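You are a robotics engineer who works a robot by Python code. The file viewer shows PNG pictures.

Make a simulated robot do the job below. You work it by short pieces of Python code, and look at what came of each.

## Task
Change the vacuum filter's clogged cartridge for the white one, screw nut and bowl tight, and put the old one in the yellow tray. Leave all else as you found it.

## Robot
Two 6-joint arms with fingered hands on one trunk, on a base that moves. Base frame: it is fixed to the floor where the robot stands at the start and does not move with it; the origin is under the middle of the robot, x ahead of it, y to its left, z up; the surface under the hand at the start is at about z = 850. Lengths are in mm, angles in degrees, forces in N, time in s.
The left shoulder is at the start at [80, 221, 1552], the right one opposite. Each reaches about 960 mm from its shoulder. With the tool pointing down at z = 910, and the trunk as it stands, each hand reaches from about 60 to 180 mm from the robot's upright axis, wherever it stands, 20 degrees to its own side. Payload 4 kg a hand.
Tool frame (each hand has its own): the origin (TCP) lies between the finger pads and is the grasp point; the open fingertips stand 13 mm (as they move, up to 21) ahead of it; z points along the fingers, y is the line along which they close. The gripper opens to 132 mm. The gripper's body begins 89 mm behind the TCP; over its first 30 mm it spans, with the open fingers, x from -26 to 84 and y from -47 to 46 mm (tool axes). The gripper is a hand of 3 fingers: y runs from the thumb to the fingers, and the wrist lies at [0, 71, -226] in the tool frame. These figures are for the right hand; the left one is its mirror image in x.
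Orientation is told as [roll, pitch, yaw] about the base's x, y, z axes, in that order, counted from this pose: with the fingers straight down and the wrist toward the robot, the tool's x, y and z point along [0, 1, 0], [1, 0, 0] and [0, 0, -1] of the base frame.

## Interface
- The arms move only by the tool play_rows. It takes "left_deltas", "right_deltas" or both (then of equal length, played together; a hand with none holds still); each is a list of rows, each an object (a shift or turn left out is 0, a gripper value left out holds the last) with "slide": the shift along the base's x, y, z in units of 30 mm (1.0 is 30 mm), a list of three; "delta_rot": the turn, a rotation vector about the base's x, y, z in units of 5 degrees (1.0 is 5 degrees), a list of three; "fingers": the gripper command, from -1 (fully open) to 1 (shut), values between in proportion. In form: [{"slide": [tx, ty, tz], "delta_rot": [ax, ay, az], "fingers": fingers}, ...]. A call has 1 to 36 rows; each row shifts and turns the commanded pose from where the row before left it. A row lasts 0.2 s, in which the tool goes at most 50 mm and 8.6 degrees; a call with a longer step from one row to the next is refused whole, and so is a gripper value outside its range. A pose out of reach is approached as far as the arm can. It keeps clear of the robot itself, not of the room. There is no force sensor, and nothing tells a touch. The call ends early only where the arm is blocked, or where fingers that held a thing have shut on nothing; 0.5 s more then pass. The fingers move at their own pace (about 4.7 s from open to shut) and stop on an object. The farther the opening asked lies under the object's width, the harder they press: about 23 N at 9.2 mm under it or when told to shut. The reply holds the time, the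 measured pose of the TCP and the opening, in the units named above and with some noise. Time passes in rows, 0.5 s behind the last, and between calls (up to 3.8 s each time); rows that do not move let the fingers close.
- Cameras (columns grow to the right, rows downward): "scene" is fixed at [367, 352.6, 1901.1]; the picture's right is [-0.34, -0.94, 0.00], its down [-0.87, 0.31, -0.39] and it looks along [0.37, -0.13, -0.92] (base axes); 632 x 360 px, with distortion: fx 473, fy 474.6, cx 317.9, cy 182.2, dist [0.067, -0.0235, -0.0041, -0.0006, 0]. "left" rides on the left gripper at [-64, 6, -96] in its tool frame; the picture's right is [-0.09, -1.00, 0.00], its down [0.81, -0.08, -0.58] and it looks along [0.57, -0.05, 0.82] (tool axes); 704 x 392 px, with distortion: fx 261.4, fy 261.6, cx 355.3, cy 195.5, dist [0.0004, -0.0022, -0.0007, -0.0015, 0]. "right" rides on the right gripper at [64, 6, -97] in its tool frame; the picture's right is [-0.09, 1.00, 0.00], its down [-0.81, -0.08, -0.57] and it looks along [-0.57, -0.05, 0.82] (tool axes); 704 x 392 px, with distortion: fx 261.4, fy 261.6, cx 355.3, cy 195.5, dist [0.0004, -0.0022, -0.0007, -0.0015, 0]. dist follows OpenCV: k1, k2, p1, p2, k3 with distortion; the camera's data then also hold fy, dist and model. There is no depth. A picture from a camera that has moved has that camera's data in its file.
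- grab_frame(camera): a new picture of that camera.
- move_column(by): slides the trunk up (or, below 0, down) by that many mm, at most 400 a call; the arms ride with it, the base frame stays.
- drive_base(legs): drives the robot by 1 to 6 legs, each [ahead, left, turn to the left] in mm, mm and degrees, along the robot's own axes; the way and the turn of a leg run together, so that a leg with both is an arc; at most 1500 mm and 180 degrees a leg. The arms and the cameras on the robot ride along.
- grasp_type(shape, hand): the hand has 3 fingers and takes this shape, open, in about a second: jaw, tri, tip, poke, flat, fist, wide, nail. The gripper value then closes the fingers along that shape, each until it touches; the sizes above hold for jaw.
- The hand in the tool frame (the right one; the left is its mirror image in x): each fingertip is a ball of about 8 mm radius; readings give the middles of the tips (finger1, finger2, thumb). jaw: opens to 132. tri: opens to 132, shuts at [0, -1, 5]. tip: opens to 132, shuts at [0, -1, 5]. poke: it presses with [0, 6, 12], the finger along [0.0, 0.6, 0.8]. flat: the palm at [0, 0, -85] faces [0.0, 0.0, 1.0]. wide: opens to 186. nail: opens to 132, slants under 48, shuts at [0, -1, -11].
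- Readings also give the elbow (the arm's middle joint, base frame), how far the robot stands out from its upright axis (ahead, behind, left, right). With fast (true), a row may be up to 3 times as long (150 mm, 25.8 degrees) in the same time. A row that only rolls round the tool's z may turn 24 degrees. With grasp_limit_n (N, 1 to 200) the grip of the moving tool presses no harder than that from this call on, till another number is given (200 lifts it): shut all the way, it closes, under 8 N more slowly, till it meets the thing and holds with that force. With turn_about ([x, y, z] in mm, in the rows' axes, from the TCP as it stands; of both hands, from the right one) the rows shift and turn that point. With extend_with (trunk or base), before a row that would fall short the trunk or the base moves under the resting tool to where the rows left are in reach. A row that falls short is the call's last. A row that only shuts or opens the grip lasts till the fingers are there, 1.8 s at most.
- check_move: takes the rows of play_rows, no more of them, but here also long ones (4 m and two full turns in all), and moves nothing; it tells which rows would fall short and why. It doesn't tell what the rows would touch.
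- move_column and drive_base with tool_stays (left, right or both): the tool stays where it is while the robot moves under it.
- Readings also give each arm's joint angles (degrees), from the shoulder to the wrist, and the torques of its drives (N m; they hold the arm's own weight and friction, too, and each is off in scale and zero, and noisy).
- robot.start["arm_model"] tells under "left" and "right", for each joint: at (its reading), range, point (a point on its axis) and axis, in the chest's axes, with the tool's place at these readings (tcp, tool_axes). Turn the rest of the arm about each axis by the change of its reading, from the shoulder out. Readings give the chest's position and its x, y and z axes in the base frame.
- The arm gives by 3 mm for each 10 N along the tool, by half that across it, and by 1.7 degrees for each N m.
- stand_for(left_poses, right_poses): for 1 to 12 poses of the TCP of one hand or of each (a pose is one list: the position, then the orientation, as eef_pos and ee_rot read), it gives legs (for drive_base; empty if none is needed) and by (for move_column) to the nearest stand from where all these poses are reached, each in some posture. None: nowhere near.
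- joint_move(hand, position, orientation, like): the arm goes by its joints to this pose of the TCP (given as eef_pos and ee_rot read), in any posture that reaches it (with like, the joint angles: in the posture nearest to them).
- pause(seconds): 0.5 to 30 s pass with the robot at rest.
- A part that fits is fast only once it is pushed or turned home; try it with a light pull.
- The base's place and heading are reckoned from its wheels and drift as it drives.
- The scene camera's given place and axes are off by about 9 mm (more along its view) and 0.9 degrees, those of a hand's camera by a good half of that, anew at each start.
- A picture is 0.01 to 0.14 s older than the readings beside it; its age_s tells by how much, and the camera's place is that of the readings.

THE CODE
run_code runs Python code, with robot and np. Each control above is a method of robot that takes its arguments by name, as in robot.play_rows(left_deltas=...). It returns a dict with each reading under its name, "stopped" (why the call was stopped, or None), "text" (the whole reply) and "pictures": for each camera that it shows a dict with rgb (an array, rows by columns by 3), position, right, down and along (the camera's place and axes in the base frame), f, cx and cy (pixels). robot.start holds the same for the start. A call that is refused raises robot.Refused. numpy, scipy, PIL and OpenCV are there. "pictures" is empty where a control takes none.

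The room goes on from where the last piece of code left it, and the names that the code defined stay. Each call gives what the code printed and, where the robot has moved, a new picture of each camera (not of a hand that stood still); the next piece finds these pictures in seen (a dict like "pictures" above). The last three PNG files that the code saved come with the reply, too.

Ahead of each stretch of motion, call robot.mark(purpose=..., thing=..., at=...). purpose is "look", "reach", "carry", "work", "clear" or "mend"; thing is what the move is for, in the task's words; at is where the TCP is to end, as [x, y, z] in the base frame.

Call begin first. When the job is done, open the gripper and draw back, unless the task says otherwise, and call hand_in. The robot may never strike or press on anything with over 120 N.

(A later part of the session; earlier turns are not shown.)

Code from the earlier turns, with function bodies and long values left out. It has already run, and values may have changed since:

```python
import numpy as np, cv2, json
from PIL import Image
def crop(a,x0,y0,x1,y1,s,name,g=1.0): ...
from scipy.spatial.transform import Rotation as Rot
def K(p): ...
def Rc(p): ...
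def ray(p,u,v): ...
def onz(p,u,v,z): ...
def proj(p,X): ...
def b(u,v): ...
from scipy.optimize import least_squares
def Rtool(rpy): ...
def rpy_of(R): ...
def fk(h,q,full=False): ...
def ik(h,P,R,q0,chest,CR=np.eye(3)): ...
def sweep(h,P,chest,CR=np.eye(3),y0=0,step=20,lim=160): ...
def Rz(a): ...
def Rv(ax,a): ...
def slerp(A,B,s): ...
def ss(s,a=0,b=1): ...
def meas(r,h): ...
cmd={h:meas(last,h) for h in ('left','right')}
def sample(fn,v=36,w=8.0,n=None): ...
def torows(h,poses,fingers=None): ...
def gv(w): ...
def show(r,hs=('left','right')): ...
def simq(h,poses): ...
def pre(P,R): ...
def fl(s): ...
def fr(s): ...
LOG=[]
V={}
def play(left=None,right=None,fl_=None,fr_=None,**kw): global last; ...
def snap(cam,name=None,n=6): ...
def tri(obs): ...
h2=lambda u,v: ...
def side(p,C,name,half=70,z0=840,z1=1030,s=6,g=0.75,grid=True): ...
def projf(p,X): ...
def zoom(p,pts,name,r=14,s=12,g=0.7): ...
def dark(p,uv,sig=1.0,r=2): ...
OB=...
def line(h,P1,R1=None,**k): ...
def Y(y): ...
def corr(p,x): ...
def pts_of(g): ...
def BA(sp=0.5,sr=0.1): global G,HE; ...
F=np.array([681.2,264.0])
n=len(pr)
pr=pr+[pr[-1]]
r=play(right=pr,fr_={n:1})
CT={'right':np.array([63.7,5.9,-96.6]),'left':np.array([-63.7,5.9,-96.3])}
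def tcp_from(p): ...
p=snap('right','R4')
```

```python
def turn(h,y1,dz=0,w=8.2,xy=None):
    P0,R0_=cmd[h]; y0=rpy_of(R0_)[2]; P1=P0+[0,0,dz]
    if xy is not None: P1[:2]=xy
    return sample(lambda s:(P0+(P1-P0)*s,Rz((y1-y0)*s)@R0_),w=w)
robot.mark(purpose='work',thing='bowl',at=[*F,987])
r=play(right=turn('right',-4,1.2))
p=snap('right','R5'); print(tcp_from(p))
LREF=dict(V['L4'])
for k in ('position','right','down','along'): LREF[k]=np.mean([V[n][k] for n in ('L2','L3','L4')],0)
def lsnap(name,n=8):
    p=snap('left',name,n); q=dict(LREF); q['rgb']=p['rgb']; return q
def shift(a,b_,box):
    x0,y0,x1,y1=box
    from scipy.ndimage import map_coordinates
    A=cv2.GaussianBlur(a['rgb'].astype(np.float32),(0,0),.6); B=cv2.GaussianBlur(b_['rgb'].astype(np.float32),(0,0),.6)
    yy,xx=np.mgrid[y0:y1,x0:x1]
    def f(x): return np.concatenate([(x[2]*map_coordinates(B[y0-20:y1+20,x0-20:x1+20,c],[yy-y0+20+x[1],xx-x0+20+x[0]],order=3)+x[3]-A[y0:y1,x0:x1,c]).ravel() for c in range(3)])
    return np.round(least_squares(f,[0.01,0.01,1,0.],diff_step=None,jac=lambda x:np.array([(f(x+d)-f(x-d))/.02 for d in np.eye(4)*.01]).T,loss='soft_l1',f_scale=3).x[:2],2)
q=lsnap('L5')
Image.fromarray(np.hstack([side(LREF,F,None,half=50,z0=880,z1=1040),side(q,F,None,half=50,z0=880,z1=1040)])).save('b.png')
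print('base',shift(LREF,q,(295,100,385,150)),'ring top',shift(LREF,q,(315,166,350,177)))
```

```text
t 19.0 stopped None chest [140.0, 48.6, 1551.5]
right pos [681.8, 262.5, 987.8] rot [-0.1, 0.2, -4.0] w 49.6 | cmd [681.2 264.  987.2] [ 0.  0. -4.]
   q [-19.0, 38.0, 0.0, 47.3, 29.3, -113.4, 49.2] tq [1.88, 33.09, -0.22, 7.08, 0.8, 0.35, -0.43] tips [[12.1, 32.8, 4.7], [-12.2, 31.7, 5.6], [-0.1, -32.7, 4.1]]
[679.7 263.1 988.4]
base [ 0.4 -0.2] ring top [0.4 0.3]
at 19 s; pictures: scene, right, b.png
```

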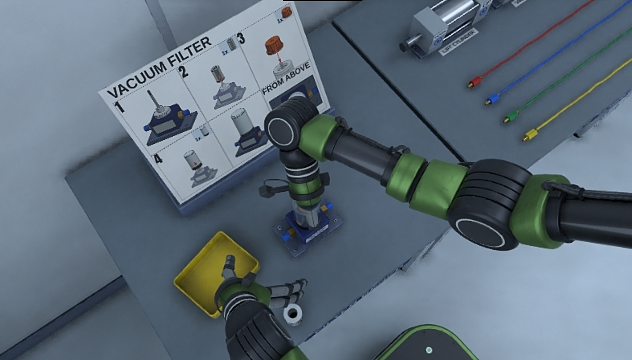

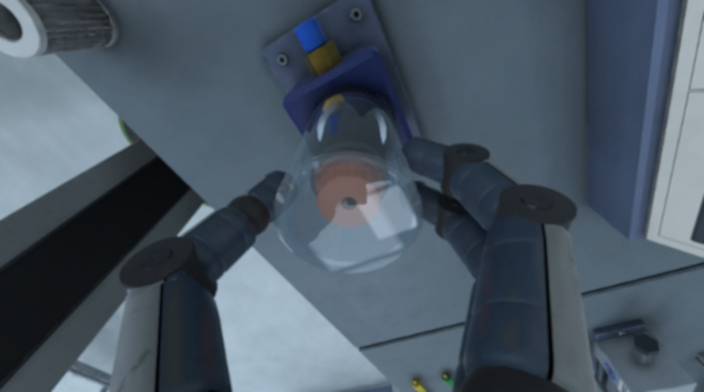

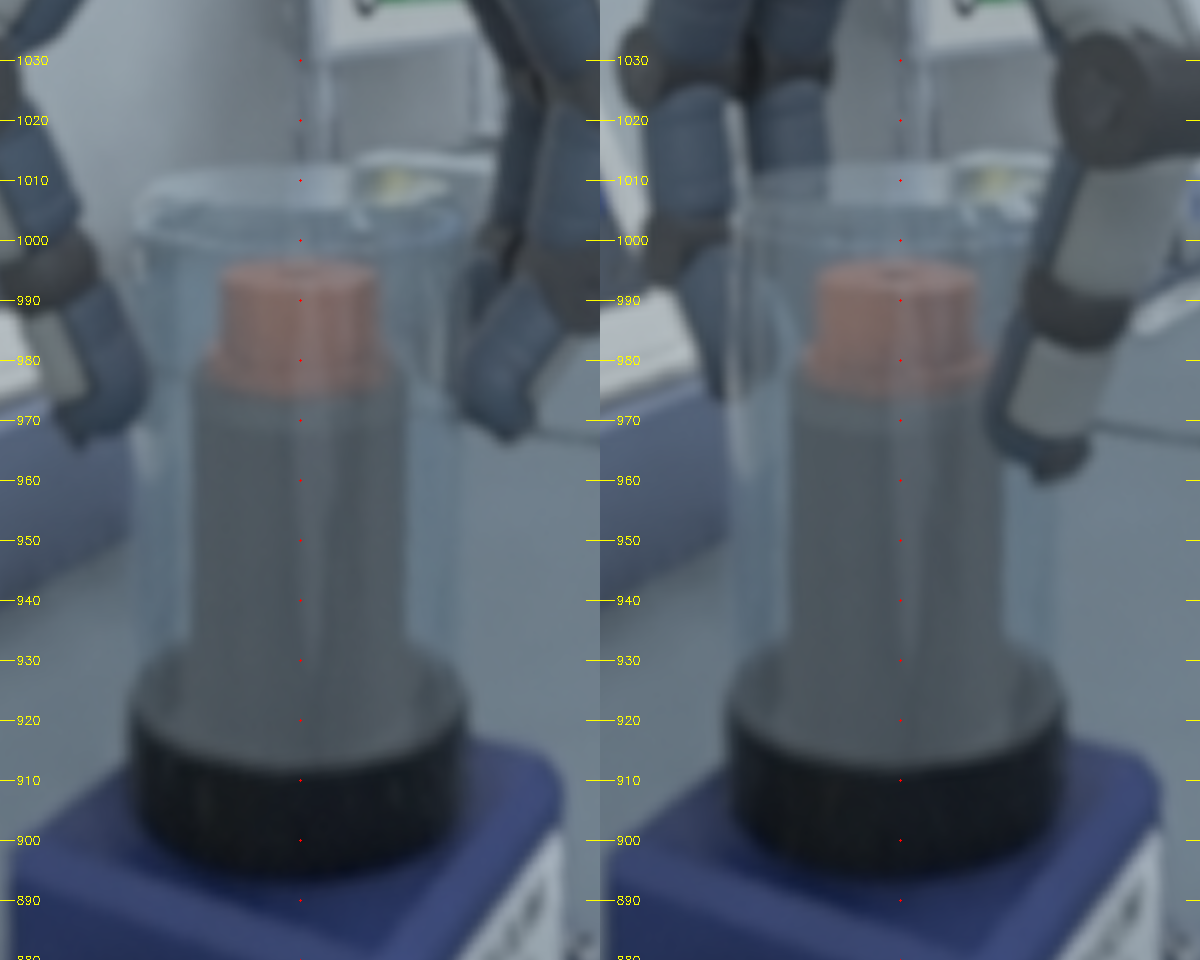

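```python
def addobs(n,keys):
    p=V[n]; q=corr(p,HE[n[0]]); P=pts_of(G); OB[n]={}
    for k in keys:
        uv=projf(q,P[k])[0]; OB[n][k]=dark(p,uv,{'nut':3,'new':3}.get(k,1.2),r=3); print(n,k,uv,np.array(OB[n][k]))
addobs('R4',['sB','sR','new']); addobs('R5',['sF','sL'])
OB['R4']['nut']=h2(703,407.5); OB['R5']['nut']=(348.3,202.3)
Image.fromarray(np.hstack([zoom(V['R4'],OB['R4'].values(),None,s=7),zoom(V['R5'],OB['R5'].values(),None,s=7)])).save('a.png')
BA(sp=0.7)
```

```text
R4 sB [363.9  16.1] [365.4  14.2]
R4 sR [427.8  76.4] [428.9  74.3]
R4 new [378.8 302.1] [380.4 302.1]
R5 sF [283.8  59.9] [281.4  59.5]
R5 sL [358.7  14.6] [355.8  13.9]
chi2 13.882667311381606 
G [680.31 263.16  17.27  31.53  56.2  862.89 994.98 494.04 358.29 906.58] 
 +- [0.52 0.54 0.36 0.31 0.53 3.54 2.8  3.31 1.92 4.23] 
R [ 3.29 -1.41  0.41 -0.26  0.06 -0.1 ] [0.66 1.68 2.32 0.19 0.21 0.29] 
L [-1.19  0.15 -2.81 -0.12 -0.    0.17] [1.79 2.73 2.71 0.36 0.33 0.22]
at 19 s; pictures: a.png
```

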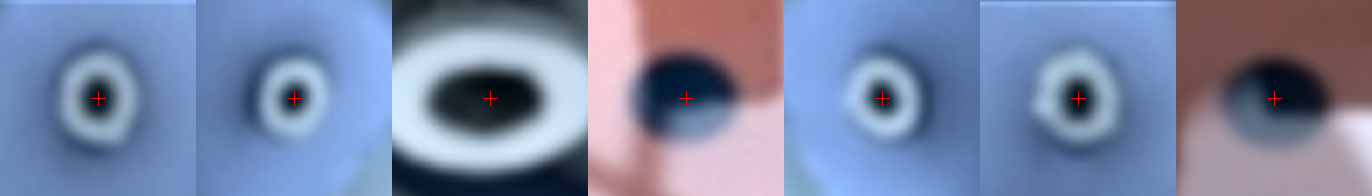

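```python
F=np.array([680.6,263.5])
def stroke(h,ya,yb,z0,z1,wopen,w=8.2,**kw):
    # open, swing to ya at height z0, grip, turn to yb ending at z1
    P0,R0_=cmd[h]; y0=rpy_of(R0_)[2]; poses=[(P0,R0_)]; fg={0:gv(wopen)}
    d=ya-y0; sg=np.sign(d); Pa=np.r_[F,z0]
    poses.append(((P0+Pa)/2,Y(y0+sg*7)))
    m=int(np.ceil((abs(d)-14)/18))
    for i in range(1,m+1): poses.append(((P0+Pa)/2,Y(y0+sg*7+(d-sg*14)*i/m)))
    poses.append((Pa,Y(ya))); fg[len(poses)]=1; poses.append((Pa,Y(ya)))
    poses+=sample(lambda s:(np.r_[F,z0+(z1-z0)*s],Y(ya+(yb-ya)*s)),w=w)
    return play(right=poses,fr_=fg,**kw)
cnt=[10]
def lookL(z0=880,z1=1040,ref=None,boxes={'ring':(315,166,350,177)}):
    cnt[0]+=1; q=lsnap('L%d'%cnt[0]); ref=ref or LREF
    Image.fromarray(np.hstack([side(ref,F,None,half=50,z0=z0,z1=z1),side(q,F,None,half=50,z0=z0,z1=z1)])).save('b.png')
    b0=shift(ref,q,(295,100,385,150))
    print('L%d'%cnt[0],'base',b0.tolist(),{k:np.round(shift(ref,q,v)-b0,2).tolist() for k,v in boxes.items()}); return q
robot.mark(purpose='work',thing='bowl',at=[*F,988])
r=stroke('right',-120,-4,986,988.2,64)
q=lookL()
```

```text
t 26.9 stopped None chest [140.1, 48.7, 1551.5]
right pos [680.6, 261.8, 988.2] rot [-0.1, 0.4, -4.1] w 49.4 | cmd [680.6 263.5 988.2] [ 0.  0. -4.]
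   q [-19.0, 38.0, 0.0, 47.4, 29.5, -113.8, 49.4] tq [0.56, 32.05, -0.46, 7.48, 0.89, 0.11, -0.35] tips [[12.1, 32.8, 4.7], [-12.2, 31.7, 5.6], [-0.1, -32.7, 4.1]]
L11 base [0.44, -0.26] {'ring': [-0.24, 1.09]}
at 27 s; pictures: scene, b.png
```

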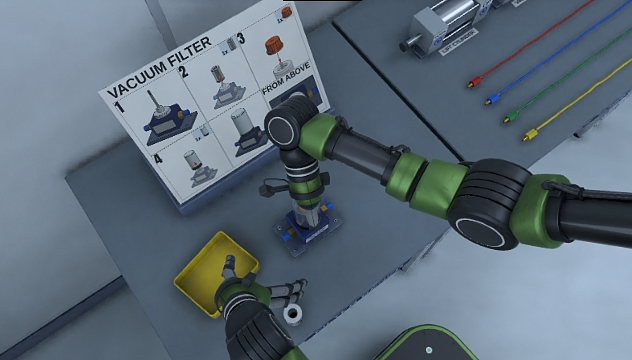

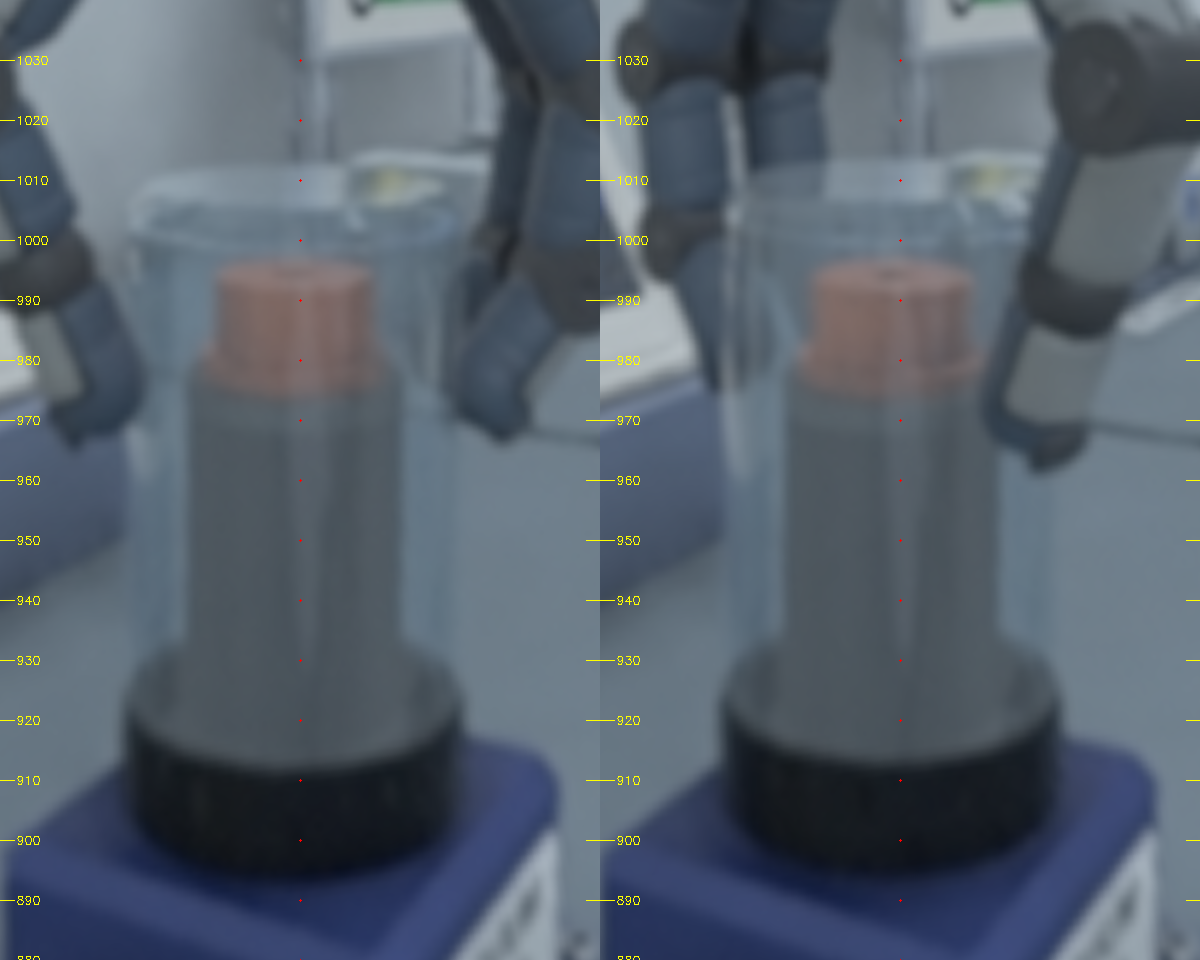

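```python
r=stroke('right',-120,-4,986,988.4,64)
q=lookL()
```

```text
t 34.6 stopped None chest [140.0, 49.2, 1551.5]
right pos [680.2, 261.6, 988.8] rot [-0.1, 0.3, -4.2] w 49.7 | cmd [680.6 263.5 988.4] [ 0.  0. -4.]
   q [-19.0, 37.7, 0.0, 48.1, 29.6, -113.9, 49.7] tq [2.67, 32.65, -0.48, 6.29, 0.37, 0.08, -0.31] tips [[12.1, 32.8, 4.7], [-12.3, 33.0, 5.4], [-0.5, -31.8, 2.4]]
L12 base [0.24, -0.1] {'ring': [-0.45, 1.52]}
at 35 s; pictures: scene, b.png
```

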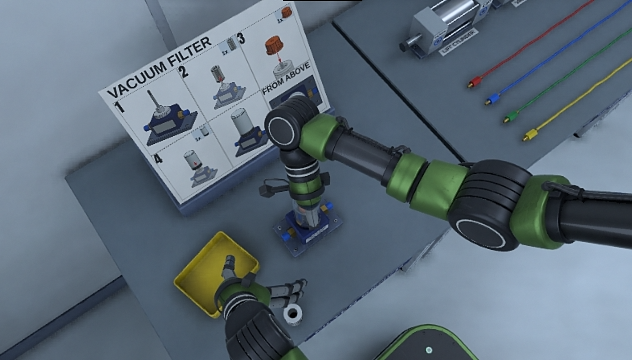

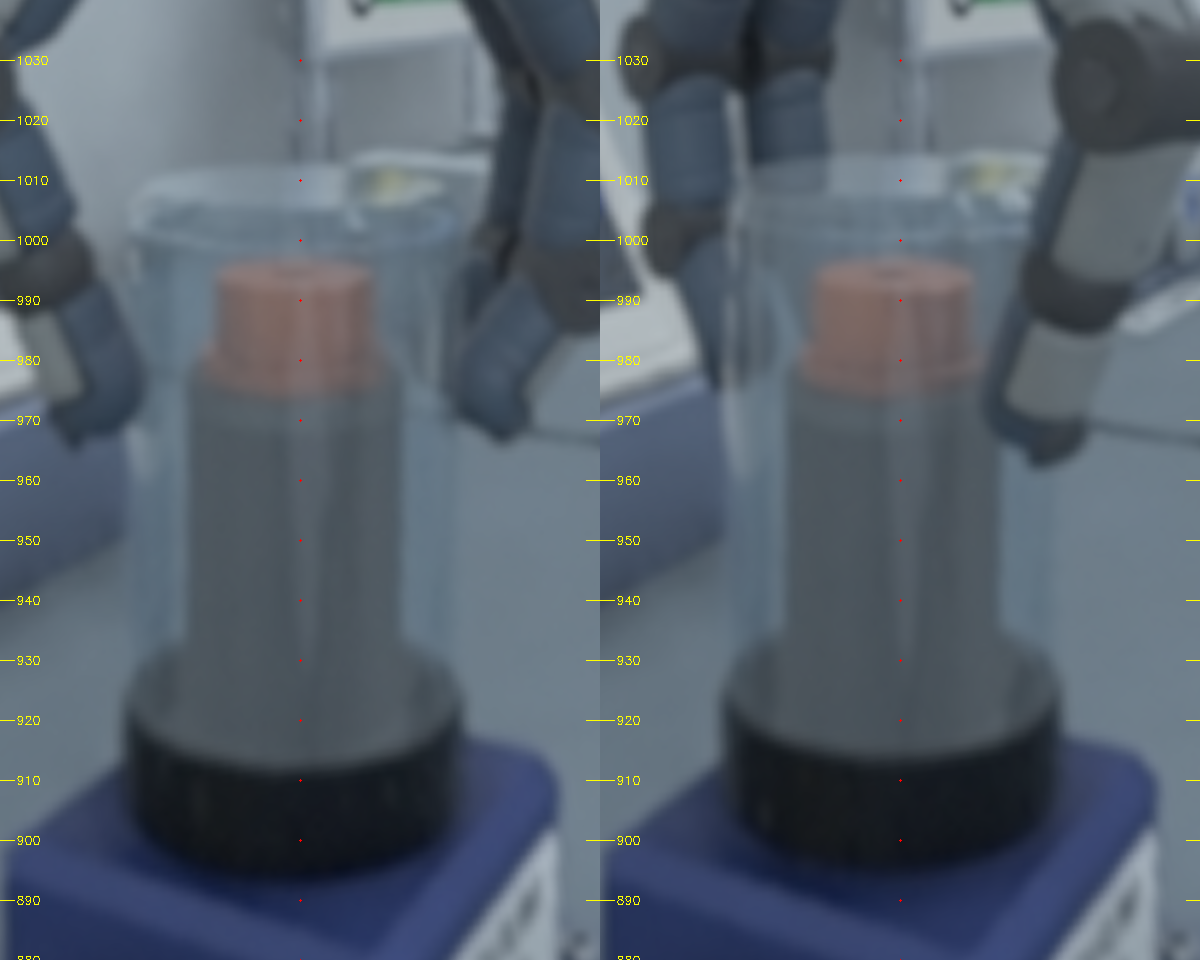

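```python
r=stroke('right',-120,-5,986,988.4,64)
q=lookL()
```

```text
t 42.3 stopped None chest [140.5, 47.8, 1551.6]
right pos [680.6, 262.6, 990.0] rot [-0.3, 0.1, -5.0] w 49.4 | cmd [680.6 263.5 988.4] [ 0.  0. -5.]
   q [-19.0, 37.6, 0.0, 48.3, 29.8, -113.5, 50.6] tq [-0.45, 33.55, -0.56, 6.99, 1.08, 0.53, -0.61] tips [[12.1, 32.8, 4.7], [-12.0, 32.2, 5.2], [-0.2, -34.3, 3.2]]
L13 base [0.67, -0.48] {'ring': [-0.47, 2.17]}
at 42 s; pictures: scene, b.png
```

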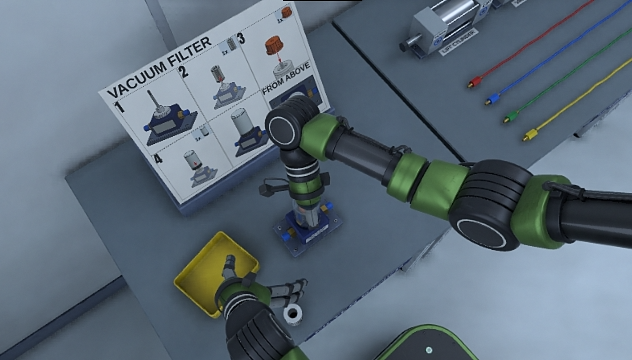

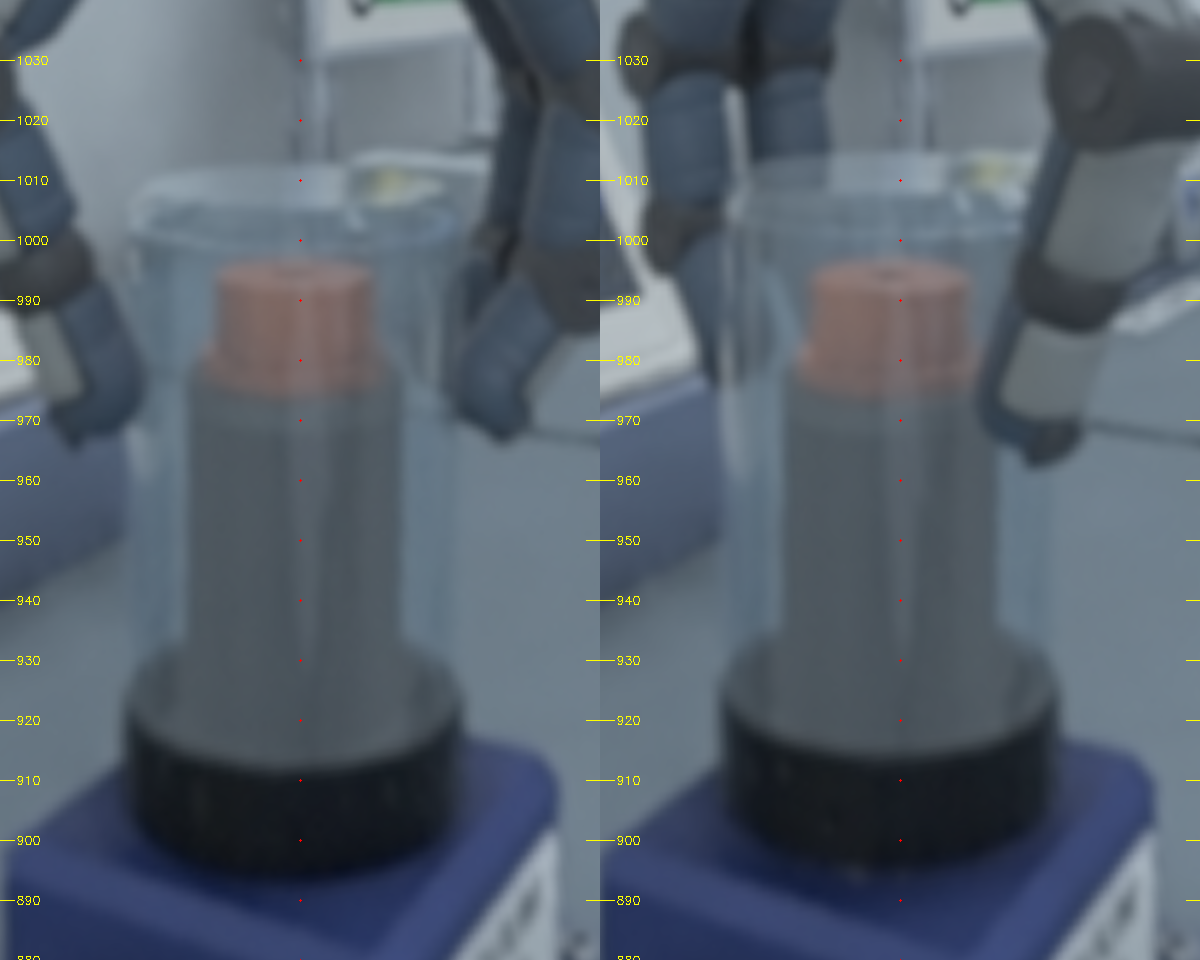

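```python
r=stroke('right',-120,-5,986,988.4,64)
q=lookL()
```

```text
t 50.2 stopped None chest [140.5, 48.1, 1551.7]
right pos [680.1, 261.0, 990.8] rot [0.0, 0.4, -4.7] w 49.3 | cmd [680.6 263.5 988.4] [ 0.  0. -5.]
   q [-18.9, 37.5, 0.0, 48.6, 29.8, -113.8, 50.3] tq [1.21, 30.64, -0.53, 6.95, 0.97, 0.34, -0.48] tips [[12.1, 32.8, 4.7], [-12.0, 32.2, 5.2], [-0.2, -34.3, 3.2]]
L14 base [0.55, -0.43] {'ring': [-0.39, 2.67]}
at 50 s; pictures: scene, b.png
```

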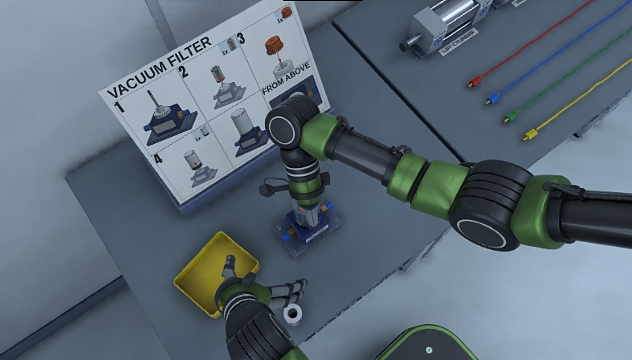

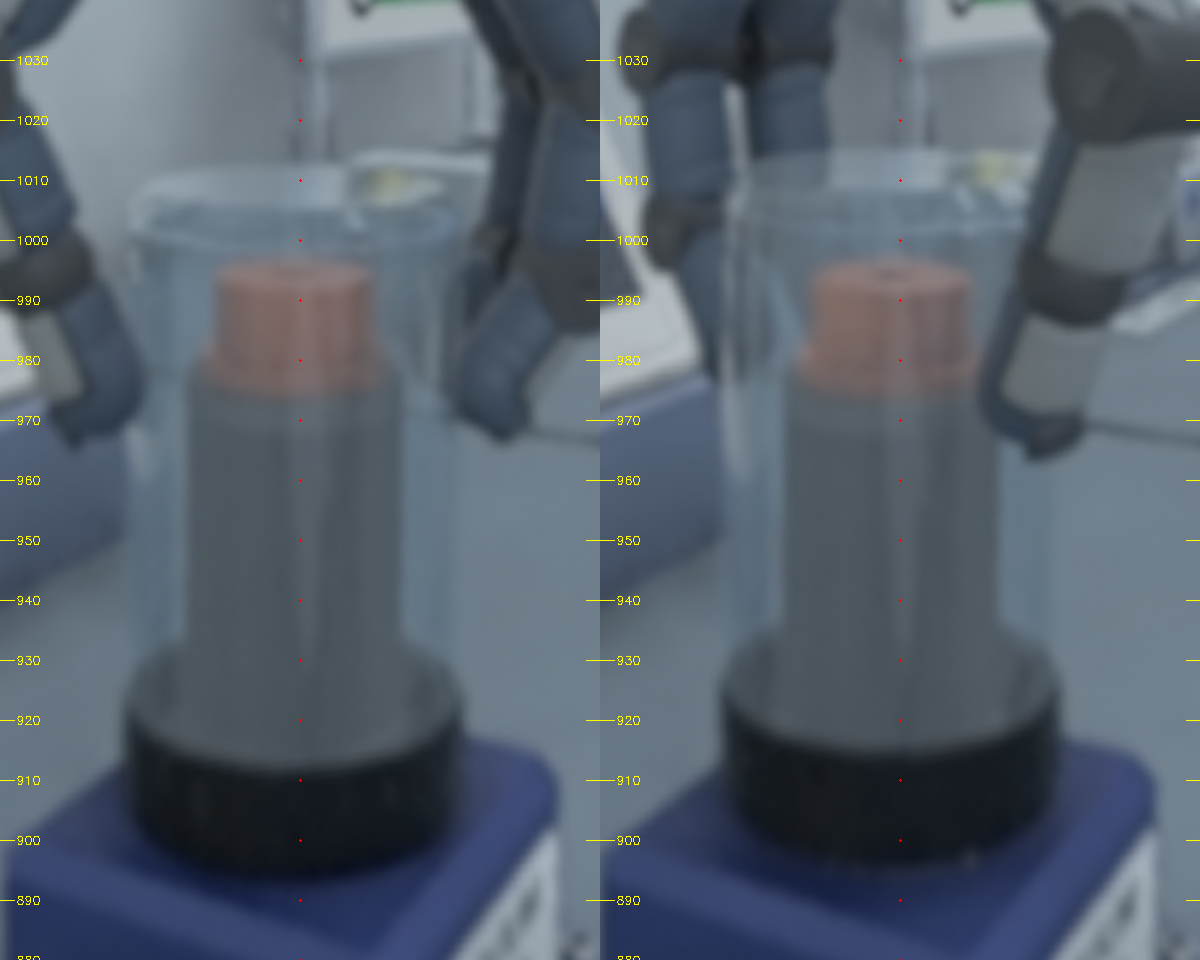

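```python
p=snap('right','R6'); print(tcp_from(p))
cmd['right']=(np.array([680.4,262.8,990.3]),cmd['right'][1])
r=stroke('right',-120,-5,987,989.4,64)
q=lookL(); p=snap('right','R7'); print(tcp_from(p))
Image.fromarray(np.hstack([zoom(V[n],[(350,190)],None,r=100,s=2) for n in ('R4','R5','R6','R7')])).save('a.png')
```

```text
[680.9 261.9 990.6]
t 57.9 stopped None chest [140.5, 48.0, 1551.6]
right pos [679.8, 261.4, 990.3] rot [-0.1, 0.3, -4.8] w 49.7 | cmd [680.6 263.5 989.4] [ 0.  0. -5.]
   q [-19.0, 37.6, 0.0, 48.4, 29.9, -113.6, 50.5] tq [-0.41, 33.73, -0.89, 6.67, 1.16, 0.56, -0.68] tips [[12.1, 32.8, 4.7], [-12.5, 33.3, 5.0], [-0.2, -34.3, 3.2]]
L15 base [0.61, -0.44] {'ring': [-0.54, 3.25]}
[680.1 262.5 990.2]
at 58 s; pictures: scene, b.png, a.png
```

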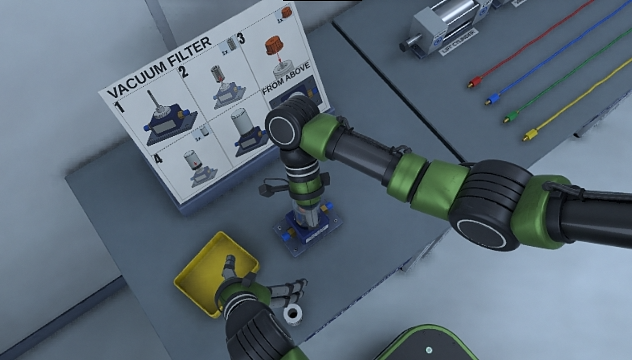

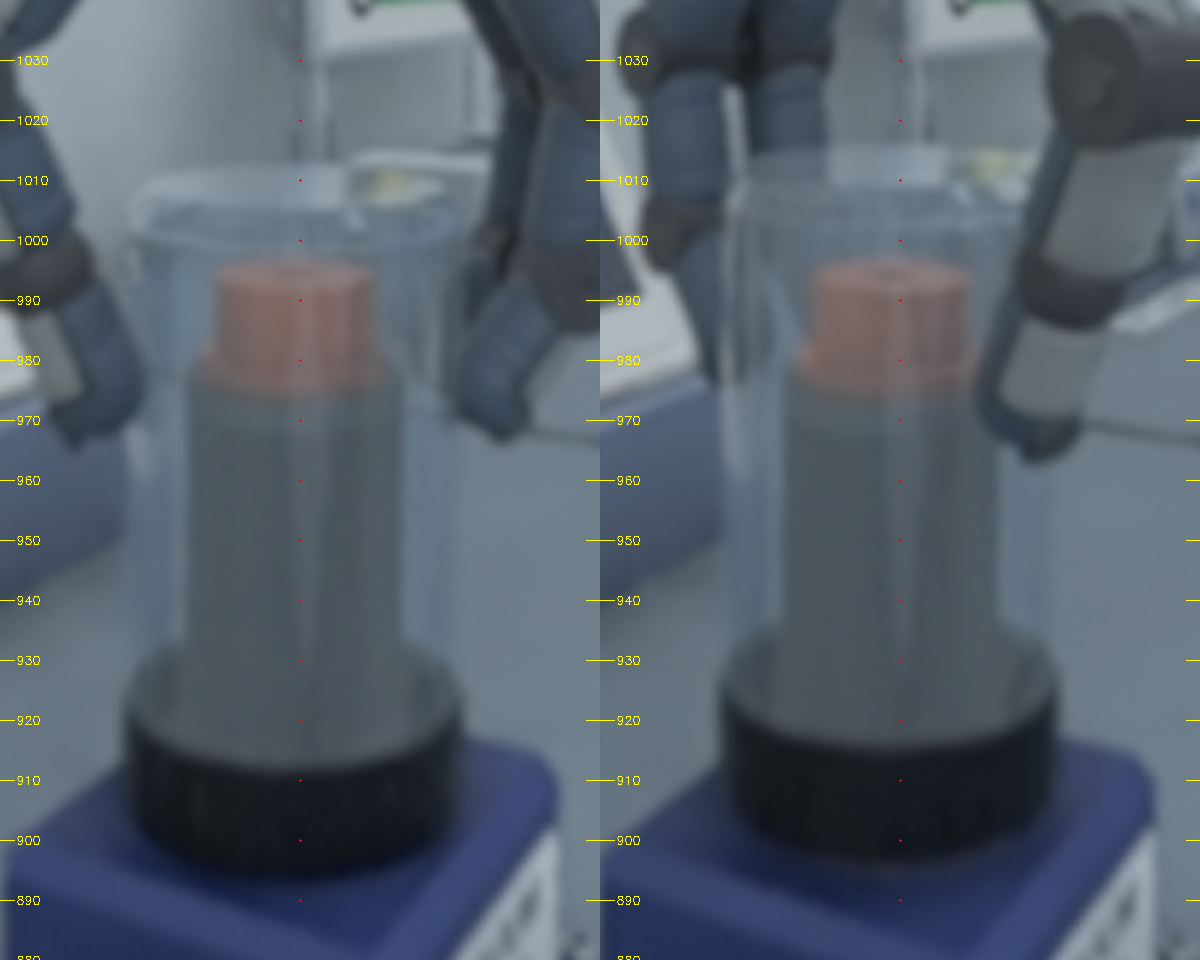

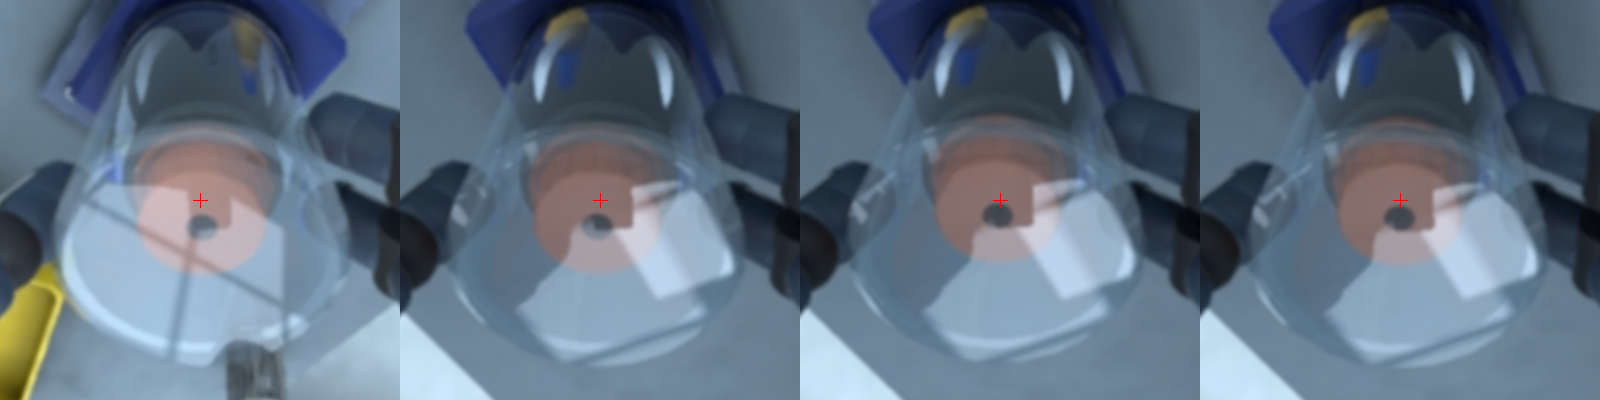

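```python
cmd['right']=(np.array([680.5,263.1,990.2]),cmd['right'][1])
r=stroke('right',-120,-5,987,989.4,64)
q=lookL(); p=snap('right','R8'); print(tcp_from(p))
```

```text
t 65.8 stopped None chest [140.1, 47.4, 1551.7]
right pos [680.1, 261.1, 988.8] rot [-0.3, 0.1, -4.5] w 49.5 | cmd [680.6 263.5 989.4] [ 0.  0. -5.]
   q [-19.1, 37.7, 0.0, 48.1, 29.5, -113.6, 50.2] tq [-0.52, 34.36, -1.18, 7.47, 1.07, 1.03, -0.81] tips [[11.9, 33.8, 4.8], [-12.4, 31.8, 5.5], [-0.2, -34.3, 3.2]]
L16 base [0.84, -0.6] {'ring': [-0.41, 3.85]}
[679.2 262.8 989.3]
at 66 s; pictures: scene, b.png
```

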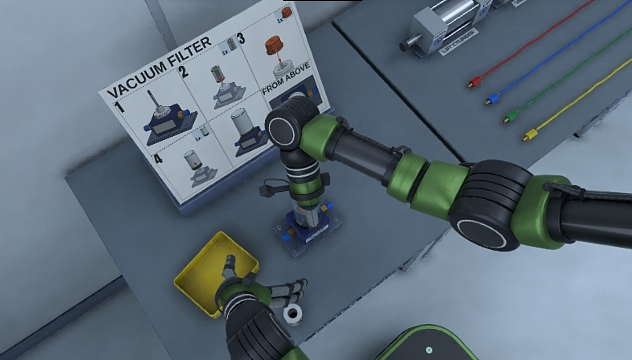

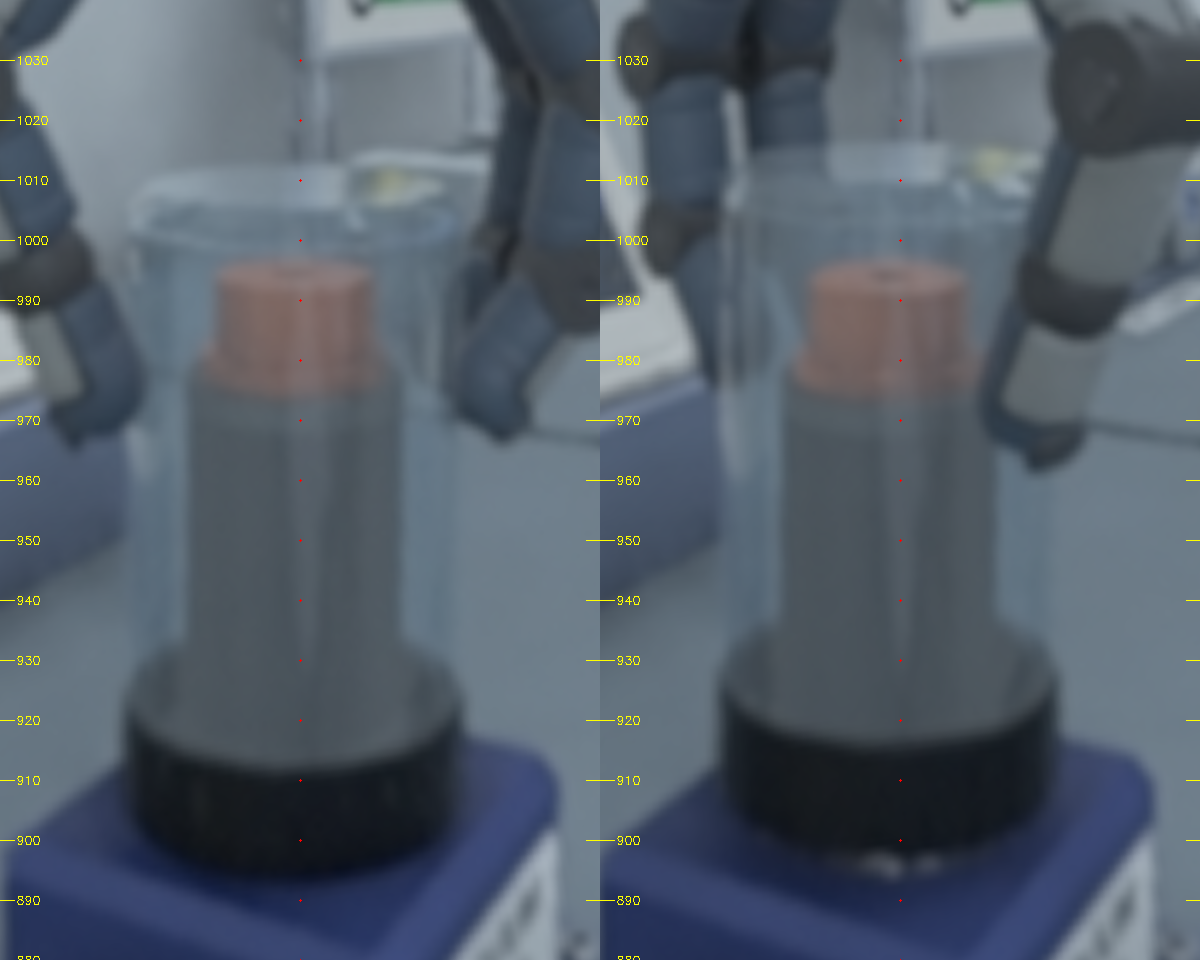

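```python
r=stroke('right',-120,-5,987,989.6,64)
q=lookL(); p=snap('right','R9'); print(tcp_from(p))
```

```text
t 74.0 stopped None chest [142.4, 49.9, 1551.7]
right pos [682.3, 265.2, 992.5] rot [-0.1, 0.4, -4.7] w 49.9 | cmd [680.6 263.5 989.6] [ 0.  0. -5.]
   q [-19.1, 38.3, 0.0, 47.4, 29.8, -113.5, 50.2] tq [1.33, 26.99, -0.84, 4.21, 0.39, -0.36, -0.15] tips [[11.9, 33.8, 4.8], [-11.6, 32.6, 5.5], [0.0, -32.7, 3.8]]
L17 base [0.27, -0.08] {'ring': [4.23, 6.55]}
[681.6 265.1 992. ]
at 74 s; pictures: scene, right, b.png
```

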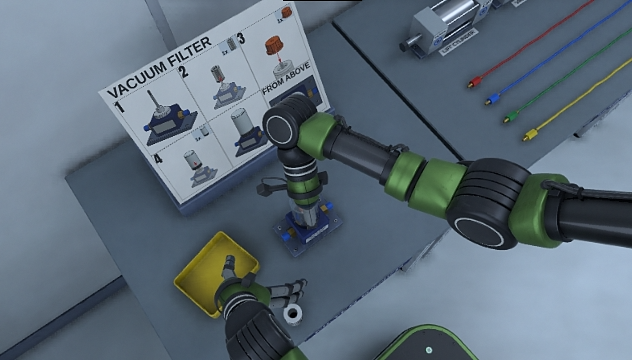

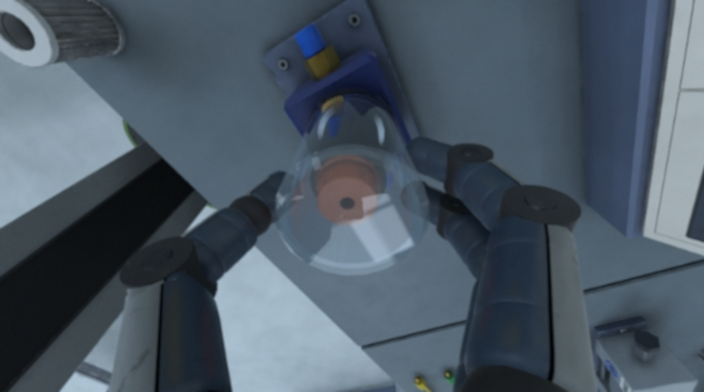

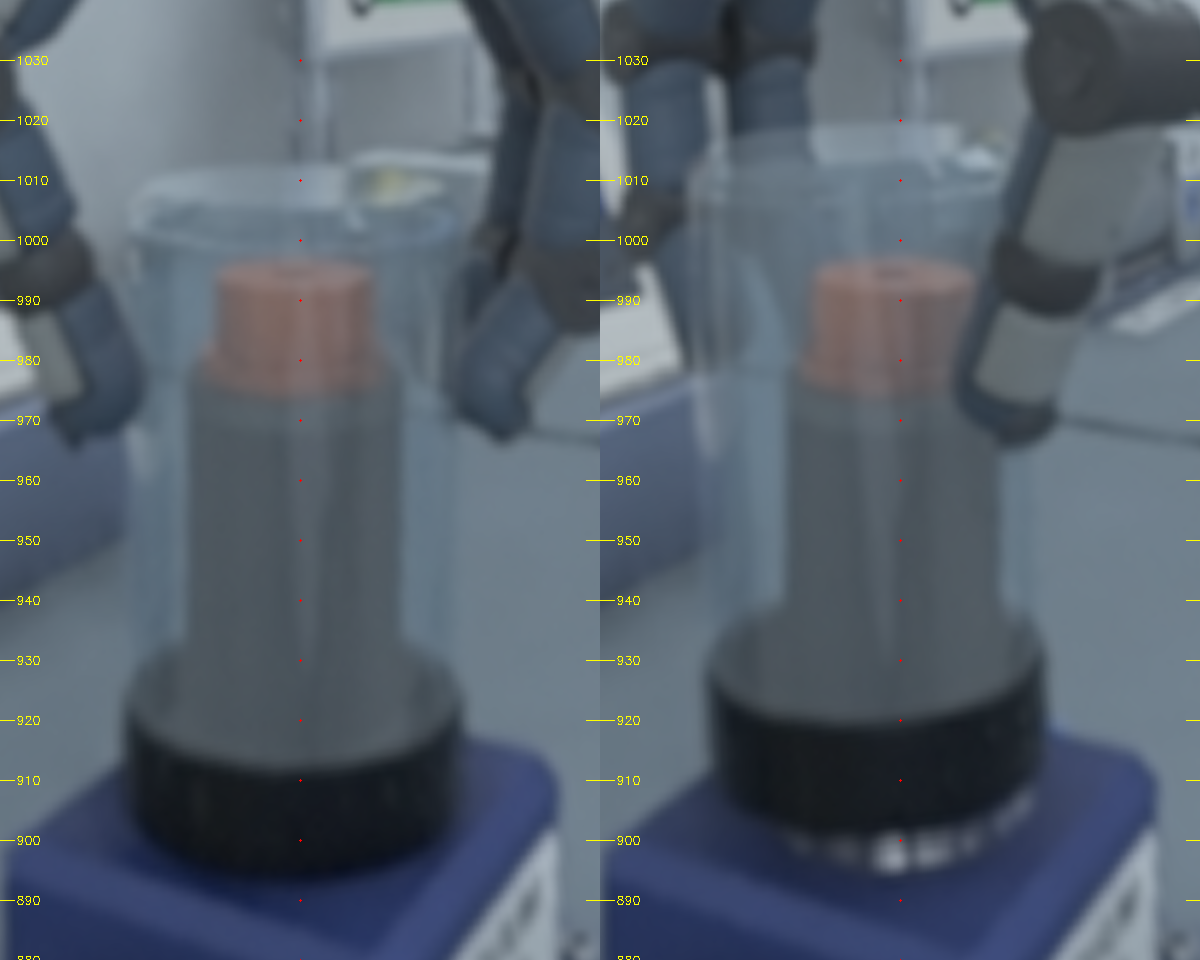

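```python
addobs('R9',['sF','sL','nut']); addobs('R7',['sF','sL','nut'])
BA(sp=0.7)
def overlay_tips(p,r,h,name,c,rad=60,s=6):
    P,R=meas(r,h); im=zoom(p,[c],None,r=rad,s=s)
    for t in r[h+'_fingertips']:
        X=P+R@np.array(t); uv=projf(p,X)[0]; d=(X-p['position'])@p['along']
        cv2.circle(im,tuple(int(x) for x in (uv-c+rad)*s),int(8*p['f']/d*s),(255,255,0),1)
    return im
r4=[x for x in LOG if abs(x['time_s']-15.2)<.2][0]
a=overlay_tips(corr(LREF,HE['L']),r4,'right',None,np.array([328,230.]))
b_=overlay_tips(corr(V['R4'],HE['R']),r4,'right',None,np.array([352,190.]),120,3)
Image.fromarray(np.hstack([a,b_])).save('a.png')
# table edge height from several views
def edgepts(p,pts): return [ray(p,*uv) for uv in pts]
E={'R2':[h2(180,290),h2(980,536)],'R3':[h2(600,592),h2(1400,121)],'L2':[(143.5,5),(148,135)],'R5':[(75,75),(200,200)]}
def f(x):
    o=[]
    for n,pts in E.items():
        p=corr(V[n],HE[n[0]])
        for uv in pts:
            X=onz(p,*uv,x[2]); o.append(X[0]*np.cos(x[0])+X[1]*np.sin(x[0])-x[1])
    return o
s=least_squares(f,[.3,530,850]); print(np.degrees(s.x[0]),s.x[1:],s.fun)
```

```text
R9 sF [281.3  62.3] [282.4  64.3]
R9 sL [353.4  16.8] [354.1  19.5]
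R9 nut [346.1 200.3] [347.1 202.7]
R7 sF [281.6  59.4] [282.5  60.3]
R7 sL [354.8  12.6] [355.1  13.9]
R7 nut [348.8 197.7] [350.7 199.5]
chi2 19.76379791883697 
G [680.73 262.88  17.29  31.47  56.2  862.87 995.03 494.39 357.89 906.45] 
 +- [0.41 0.44 0.36 0.3  0.51 3.48 2.77 3.26 1.88 4.21] 
R [ 3.32 -1.74  0.22 -0.28  0.02 -0.09] [0.58 1.66 2.3  0.19 0.21 0.29] 
L [-1.09  0.32 -2.44 -0.11  0.01  0.18] [1.77 2.71 2.66 0.36 0.33 0.21]
17.237061759944094 [536.9 855.8] [ 2.  -2.  -2.7  2.3 -0.4  0.3  1.6 -1.2]
at 74 s; pictures: a.png
```

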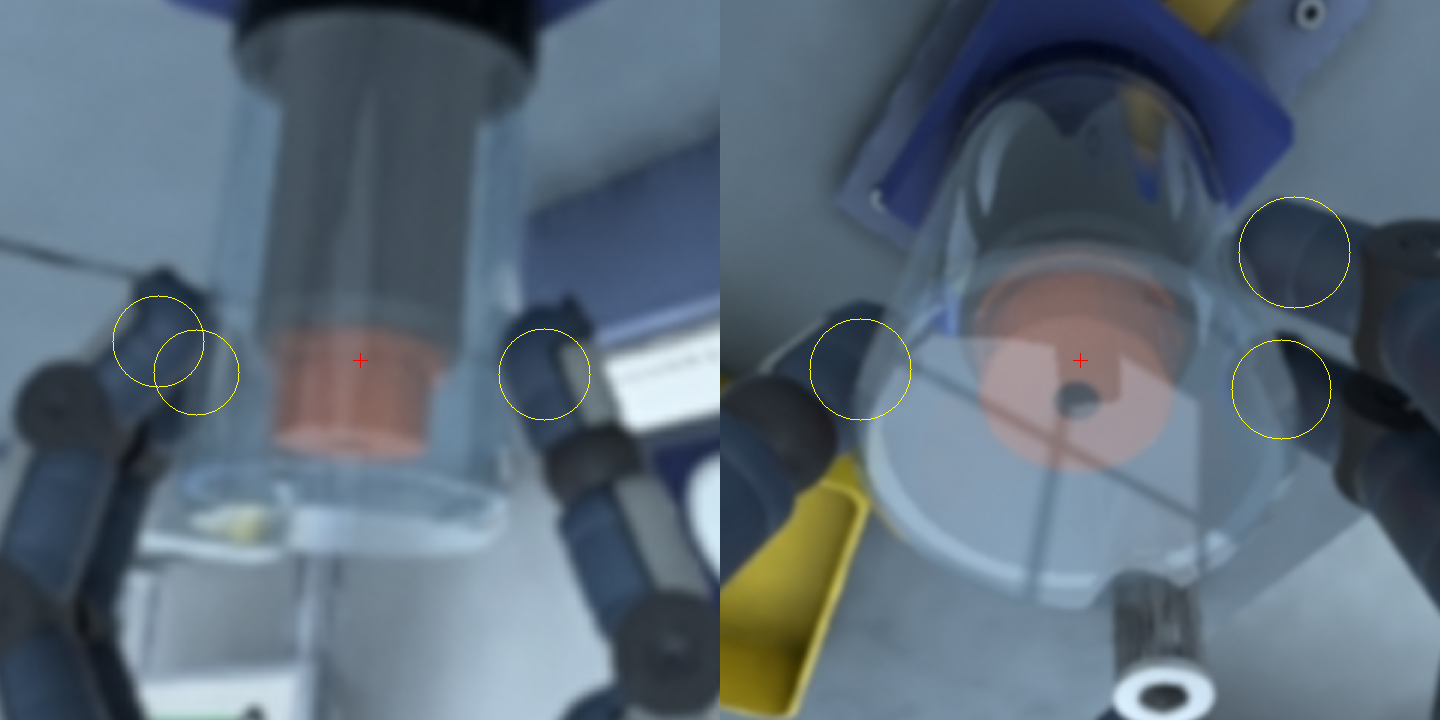

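```python
F=np.array([680.3,262.8])
cmd['right']=(np.array([682.2,265.2,992.3]),Rtool([-0.1,0.25,-4.8]))
def poly(pts,rad=25):
    pts=[np.array(p,float) for p in pts]; out=[pts[0]]
    rads=rad if isinstance(rad,(list,tuple)) else [rad]*len(pts)
    for a,b_,c,rd in zip(pts,pts[1:],pts[2:],rads):
        la,lc=np.linalg.norm((a-b_)[:3]),np.linalg.norm((c-b_)[:3])
        A=b_+(a-b_)*min(rd/la,.5); C=b_+(c-b_)*min(rd/lc,.5)
        out+=[(1-t)**2*A+2*t*(1-t)*b_+t*t*C for t in np.linspace(0,1,15)]
    out.append(pts[-1]); out=np.array(out)
    c=np.r_[0,np.cumsum(np.linalg.norm(np.diff(out,axis=0),axis=1)+1e-9)]; c/=c[-1]
    def fn(s):
        x=np.array([np.interp(s,c,out[:,i]) for i in range(out.shape[1])])
        R=Y(x[3])
        if len(x)>4 and abs(x[4])>1e-9: R=R@Rv([0,1,0],x[4])
        return x[:3],R
    return fn
def cur(h,tilt=None):
    P,R=cmd[h]; y=np.degrees(np.arctan2(R[1,1],R[0,1])); return [*P,y]+([tilt] if tilt is not None else [])
BW=np.array([672,120.])
pr=sample(poly([cur('right'),[*F,1000,-9],[*F,1105,-50],[*BW,1060,-60],[*BW,935,-65]],[3,22,50]),v=17)
print(len(pr)); txt=robot.check_move(right_deltas=torows('right',pr))['text']; print(txt)
if txt.startswith('every'):
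    robot.mark(purpose='carry',thing='bowl',at=[*BW,930])
    r=play(right=pr)
    q=lsnap('L18'); side(q,BW,'b.png',z0=820,z1=990); p=snap('right','R10')
```

```text
24
every row is in reach
right fingertips at the last pose, as now bent (base frame): [[697.0, 94.0, 928.0], [675.0, 85.0, 928.0], [658.0, 149.0, 930.0]]
t 79.4 stopped None chest [141.4, 48.8, 1551.8]
right pos [671.7, 118.7, 931.6] rot [0.2, -0.3, -64.9] w 49.8 | cmd [672. 120. 935.] [  0.   0. -65.]
   q [-3.4, 10.0, 0.0, 81.3, 39.7, -91.1, 90.2] tq [2.25, 18.21, -0.62, 4.91, 0.59, -0.36, -0.03] tips [[11.9, 33.8, 4.8], [-11.6, 32.6, 5.5], [0.0, -32.7, 3.8]]
at 79 s; pictures: scene, right, b.png
```

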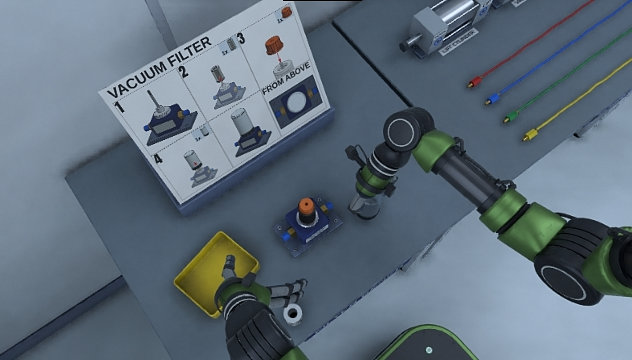

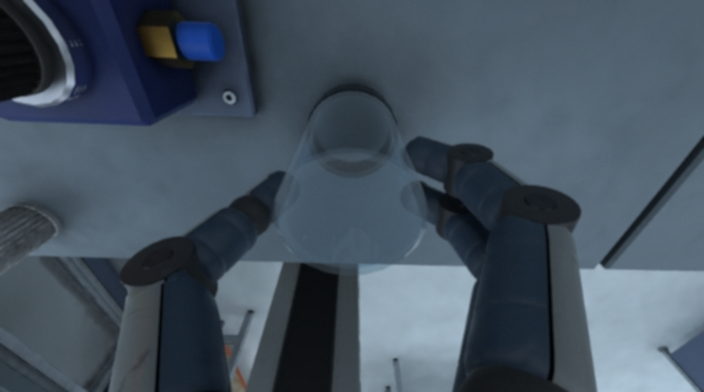

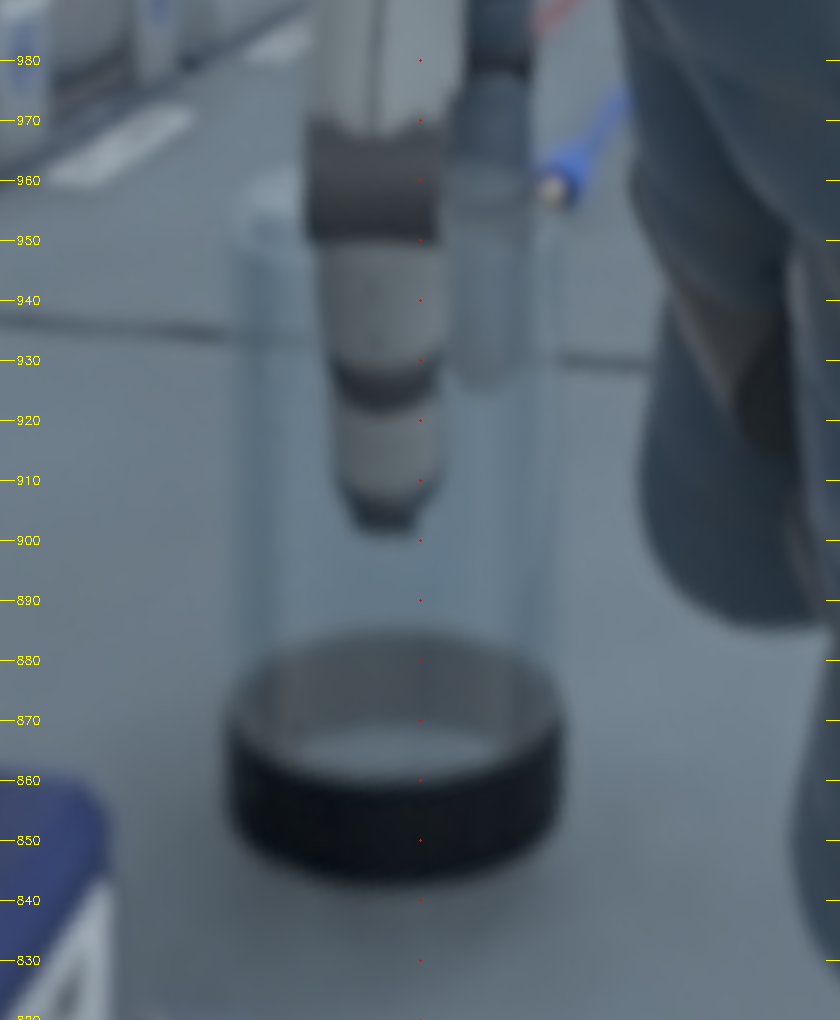

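```python
print(tcp_from(V['R10']))
cmd['right']=(np.array([671.5,119.0,931.6]),cmd['right'][1])
r=play(right=line('right',[671.5,119,928.0],v=3))
q=lsnap('L19'); p=snap('right','R11'); print(tcp_from(p))
uv=projf(LREF,[672,120,862])[0].astype(int); print(uv, shift(V['L18'],q,(uv[0]-15,uv[1]-12,uv[0]+15,uv[1]+4)),shift(V['L18'],q,(295,100,385,150)))
side(q,F,'b.png',half=50,z0=880,z1=1010,s=8);
```

```text
[670.4 119.7 933.1]
t 81.1 stopped None chest [141.6, 48.9, 1551.8]
right pos [671.6, 122.6, 928.8] rot [0.0, -0.3, -65.0] w 49.8 | cmd [671.5 119.  928. ] [  0.   0. -65.]
   q [-3.6, 10.3, 0.0, 80.5, 39.7, -90.8, 90.2] tq [1.58, 17.74, -0.65, 5.15, 0.55, -0.29, -0.02] tips [[11.9, 33.8, 4.8], [-11.6, 32.6, 5.5], [0.0, -32.7, 3.8]]
[672.6 122.2 929.7]
[258 162] [ 0.7 -1.8] [-0.1  0. ]
at 81 s; pictures: scene, b.png
```

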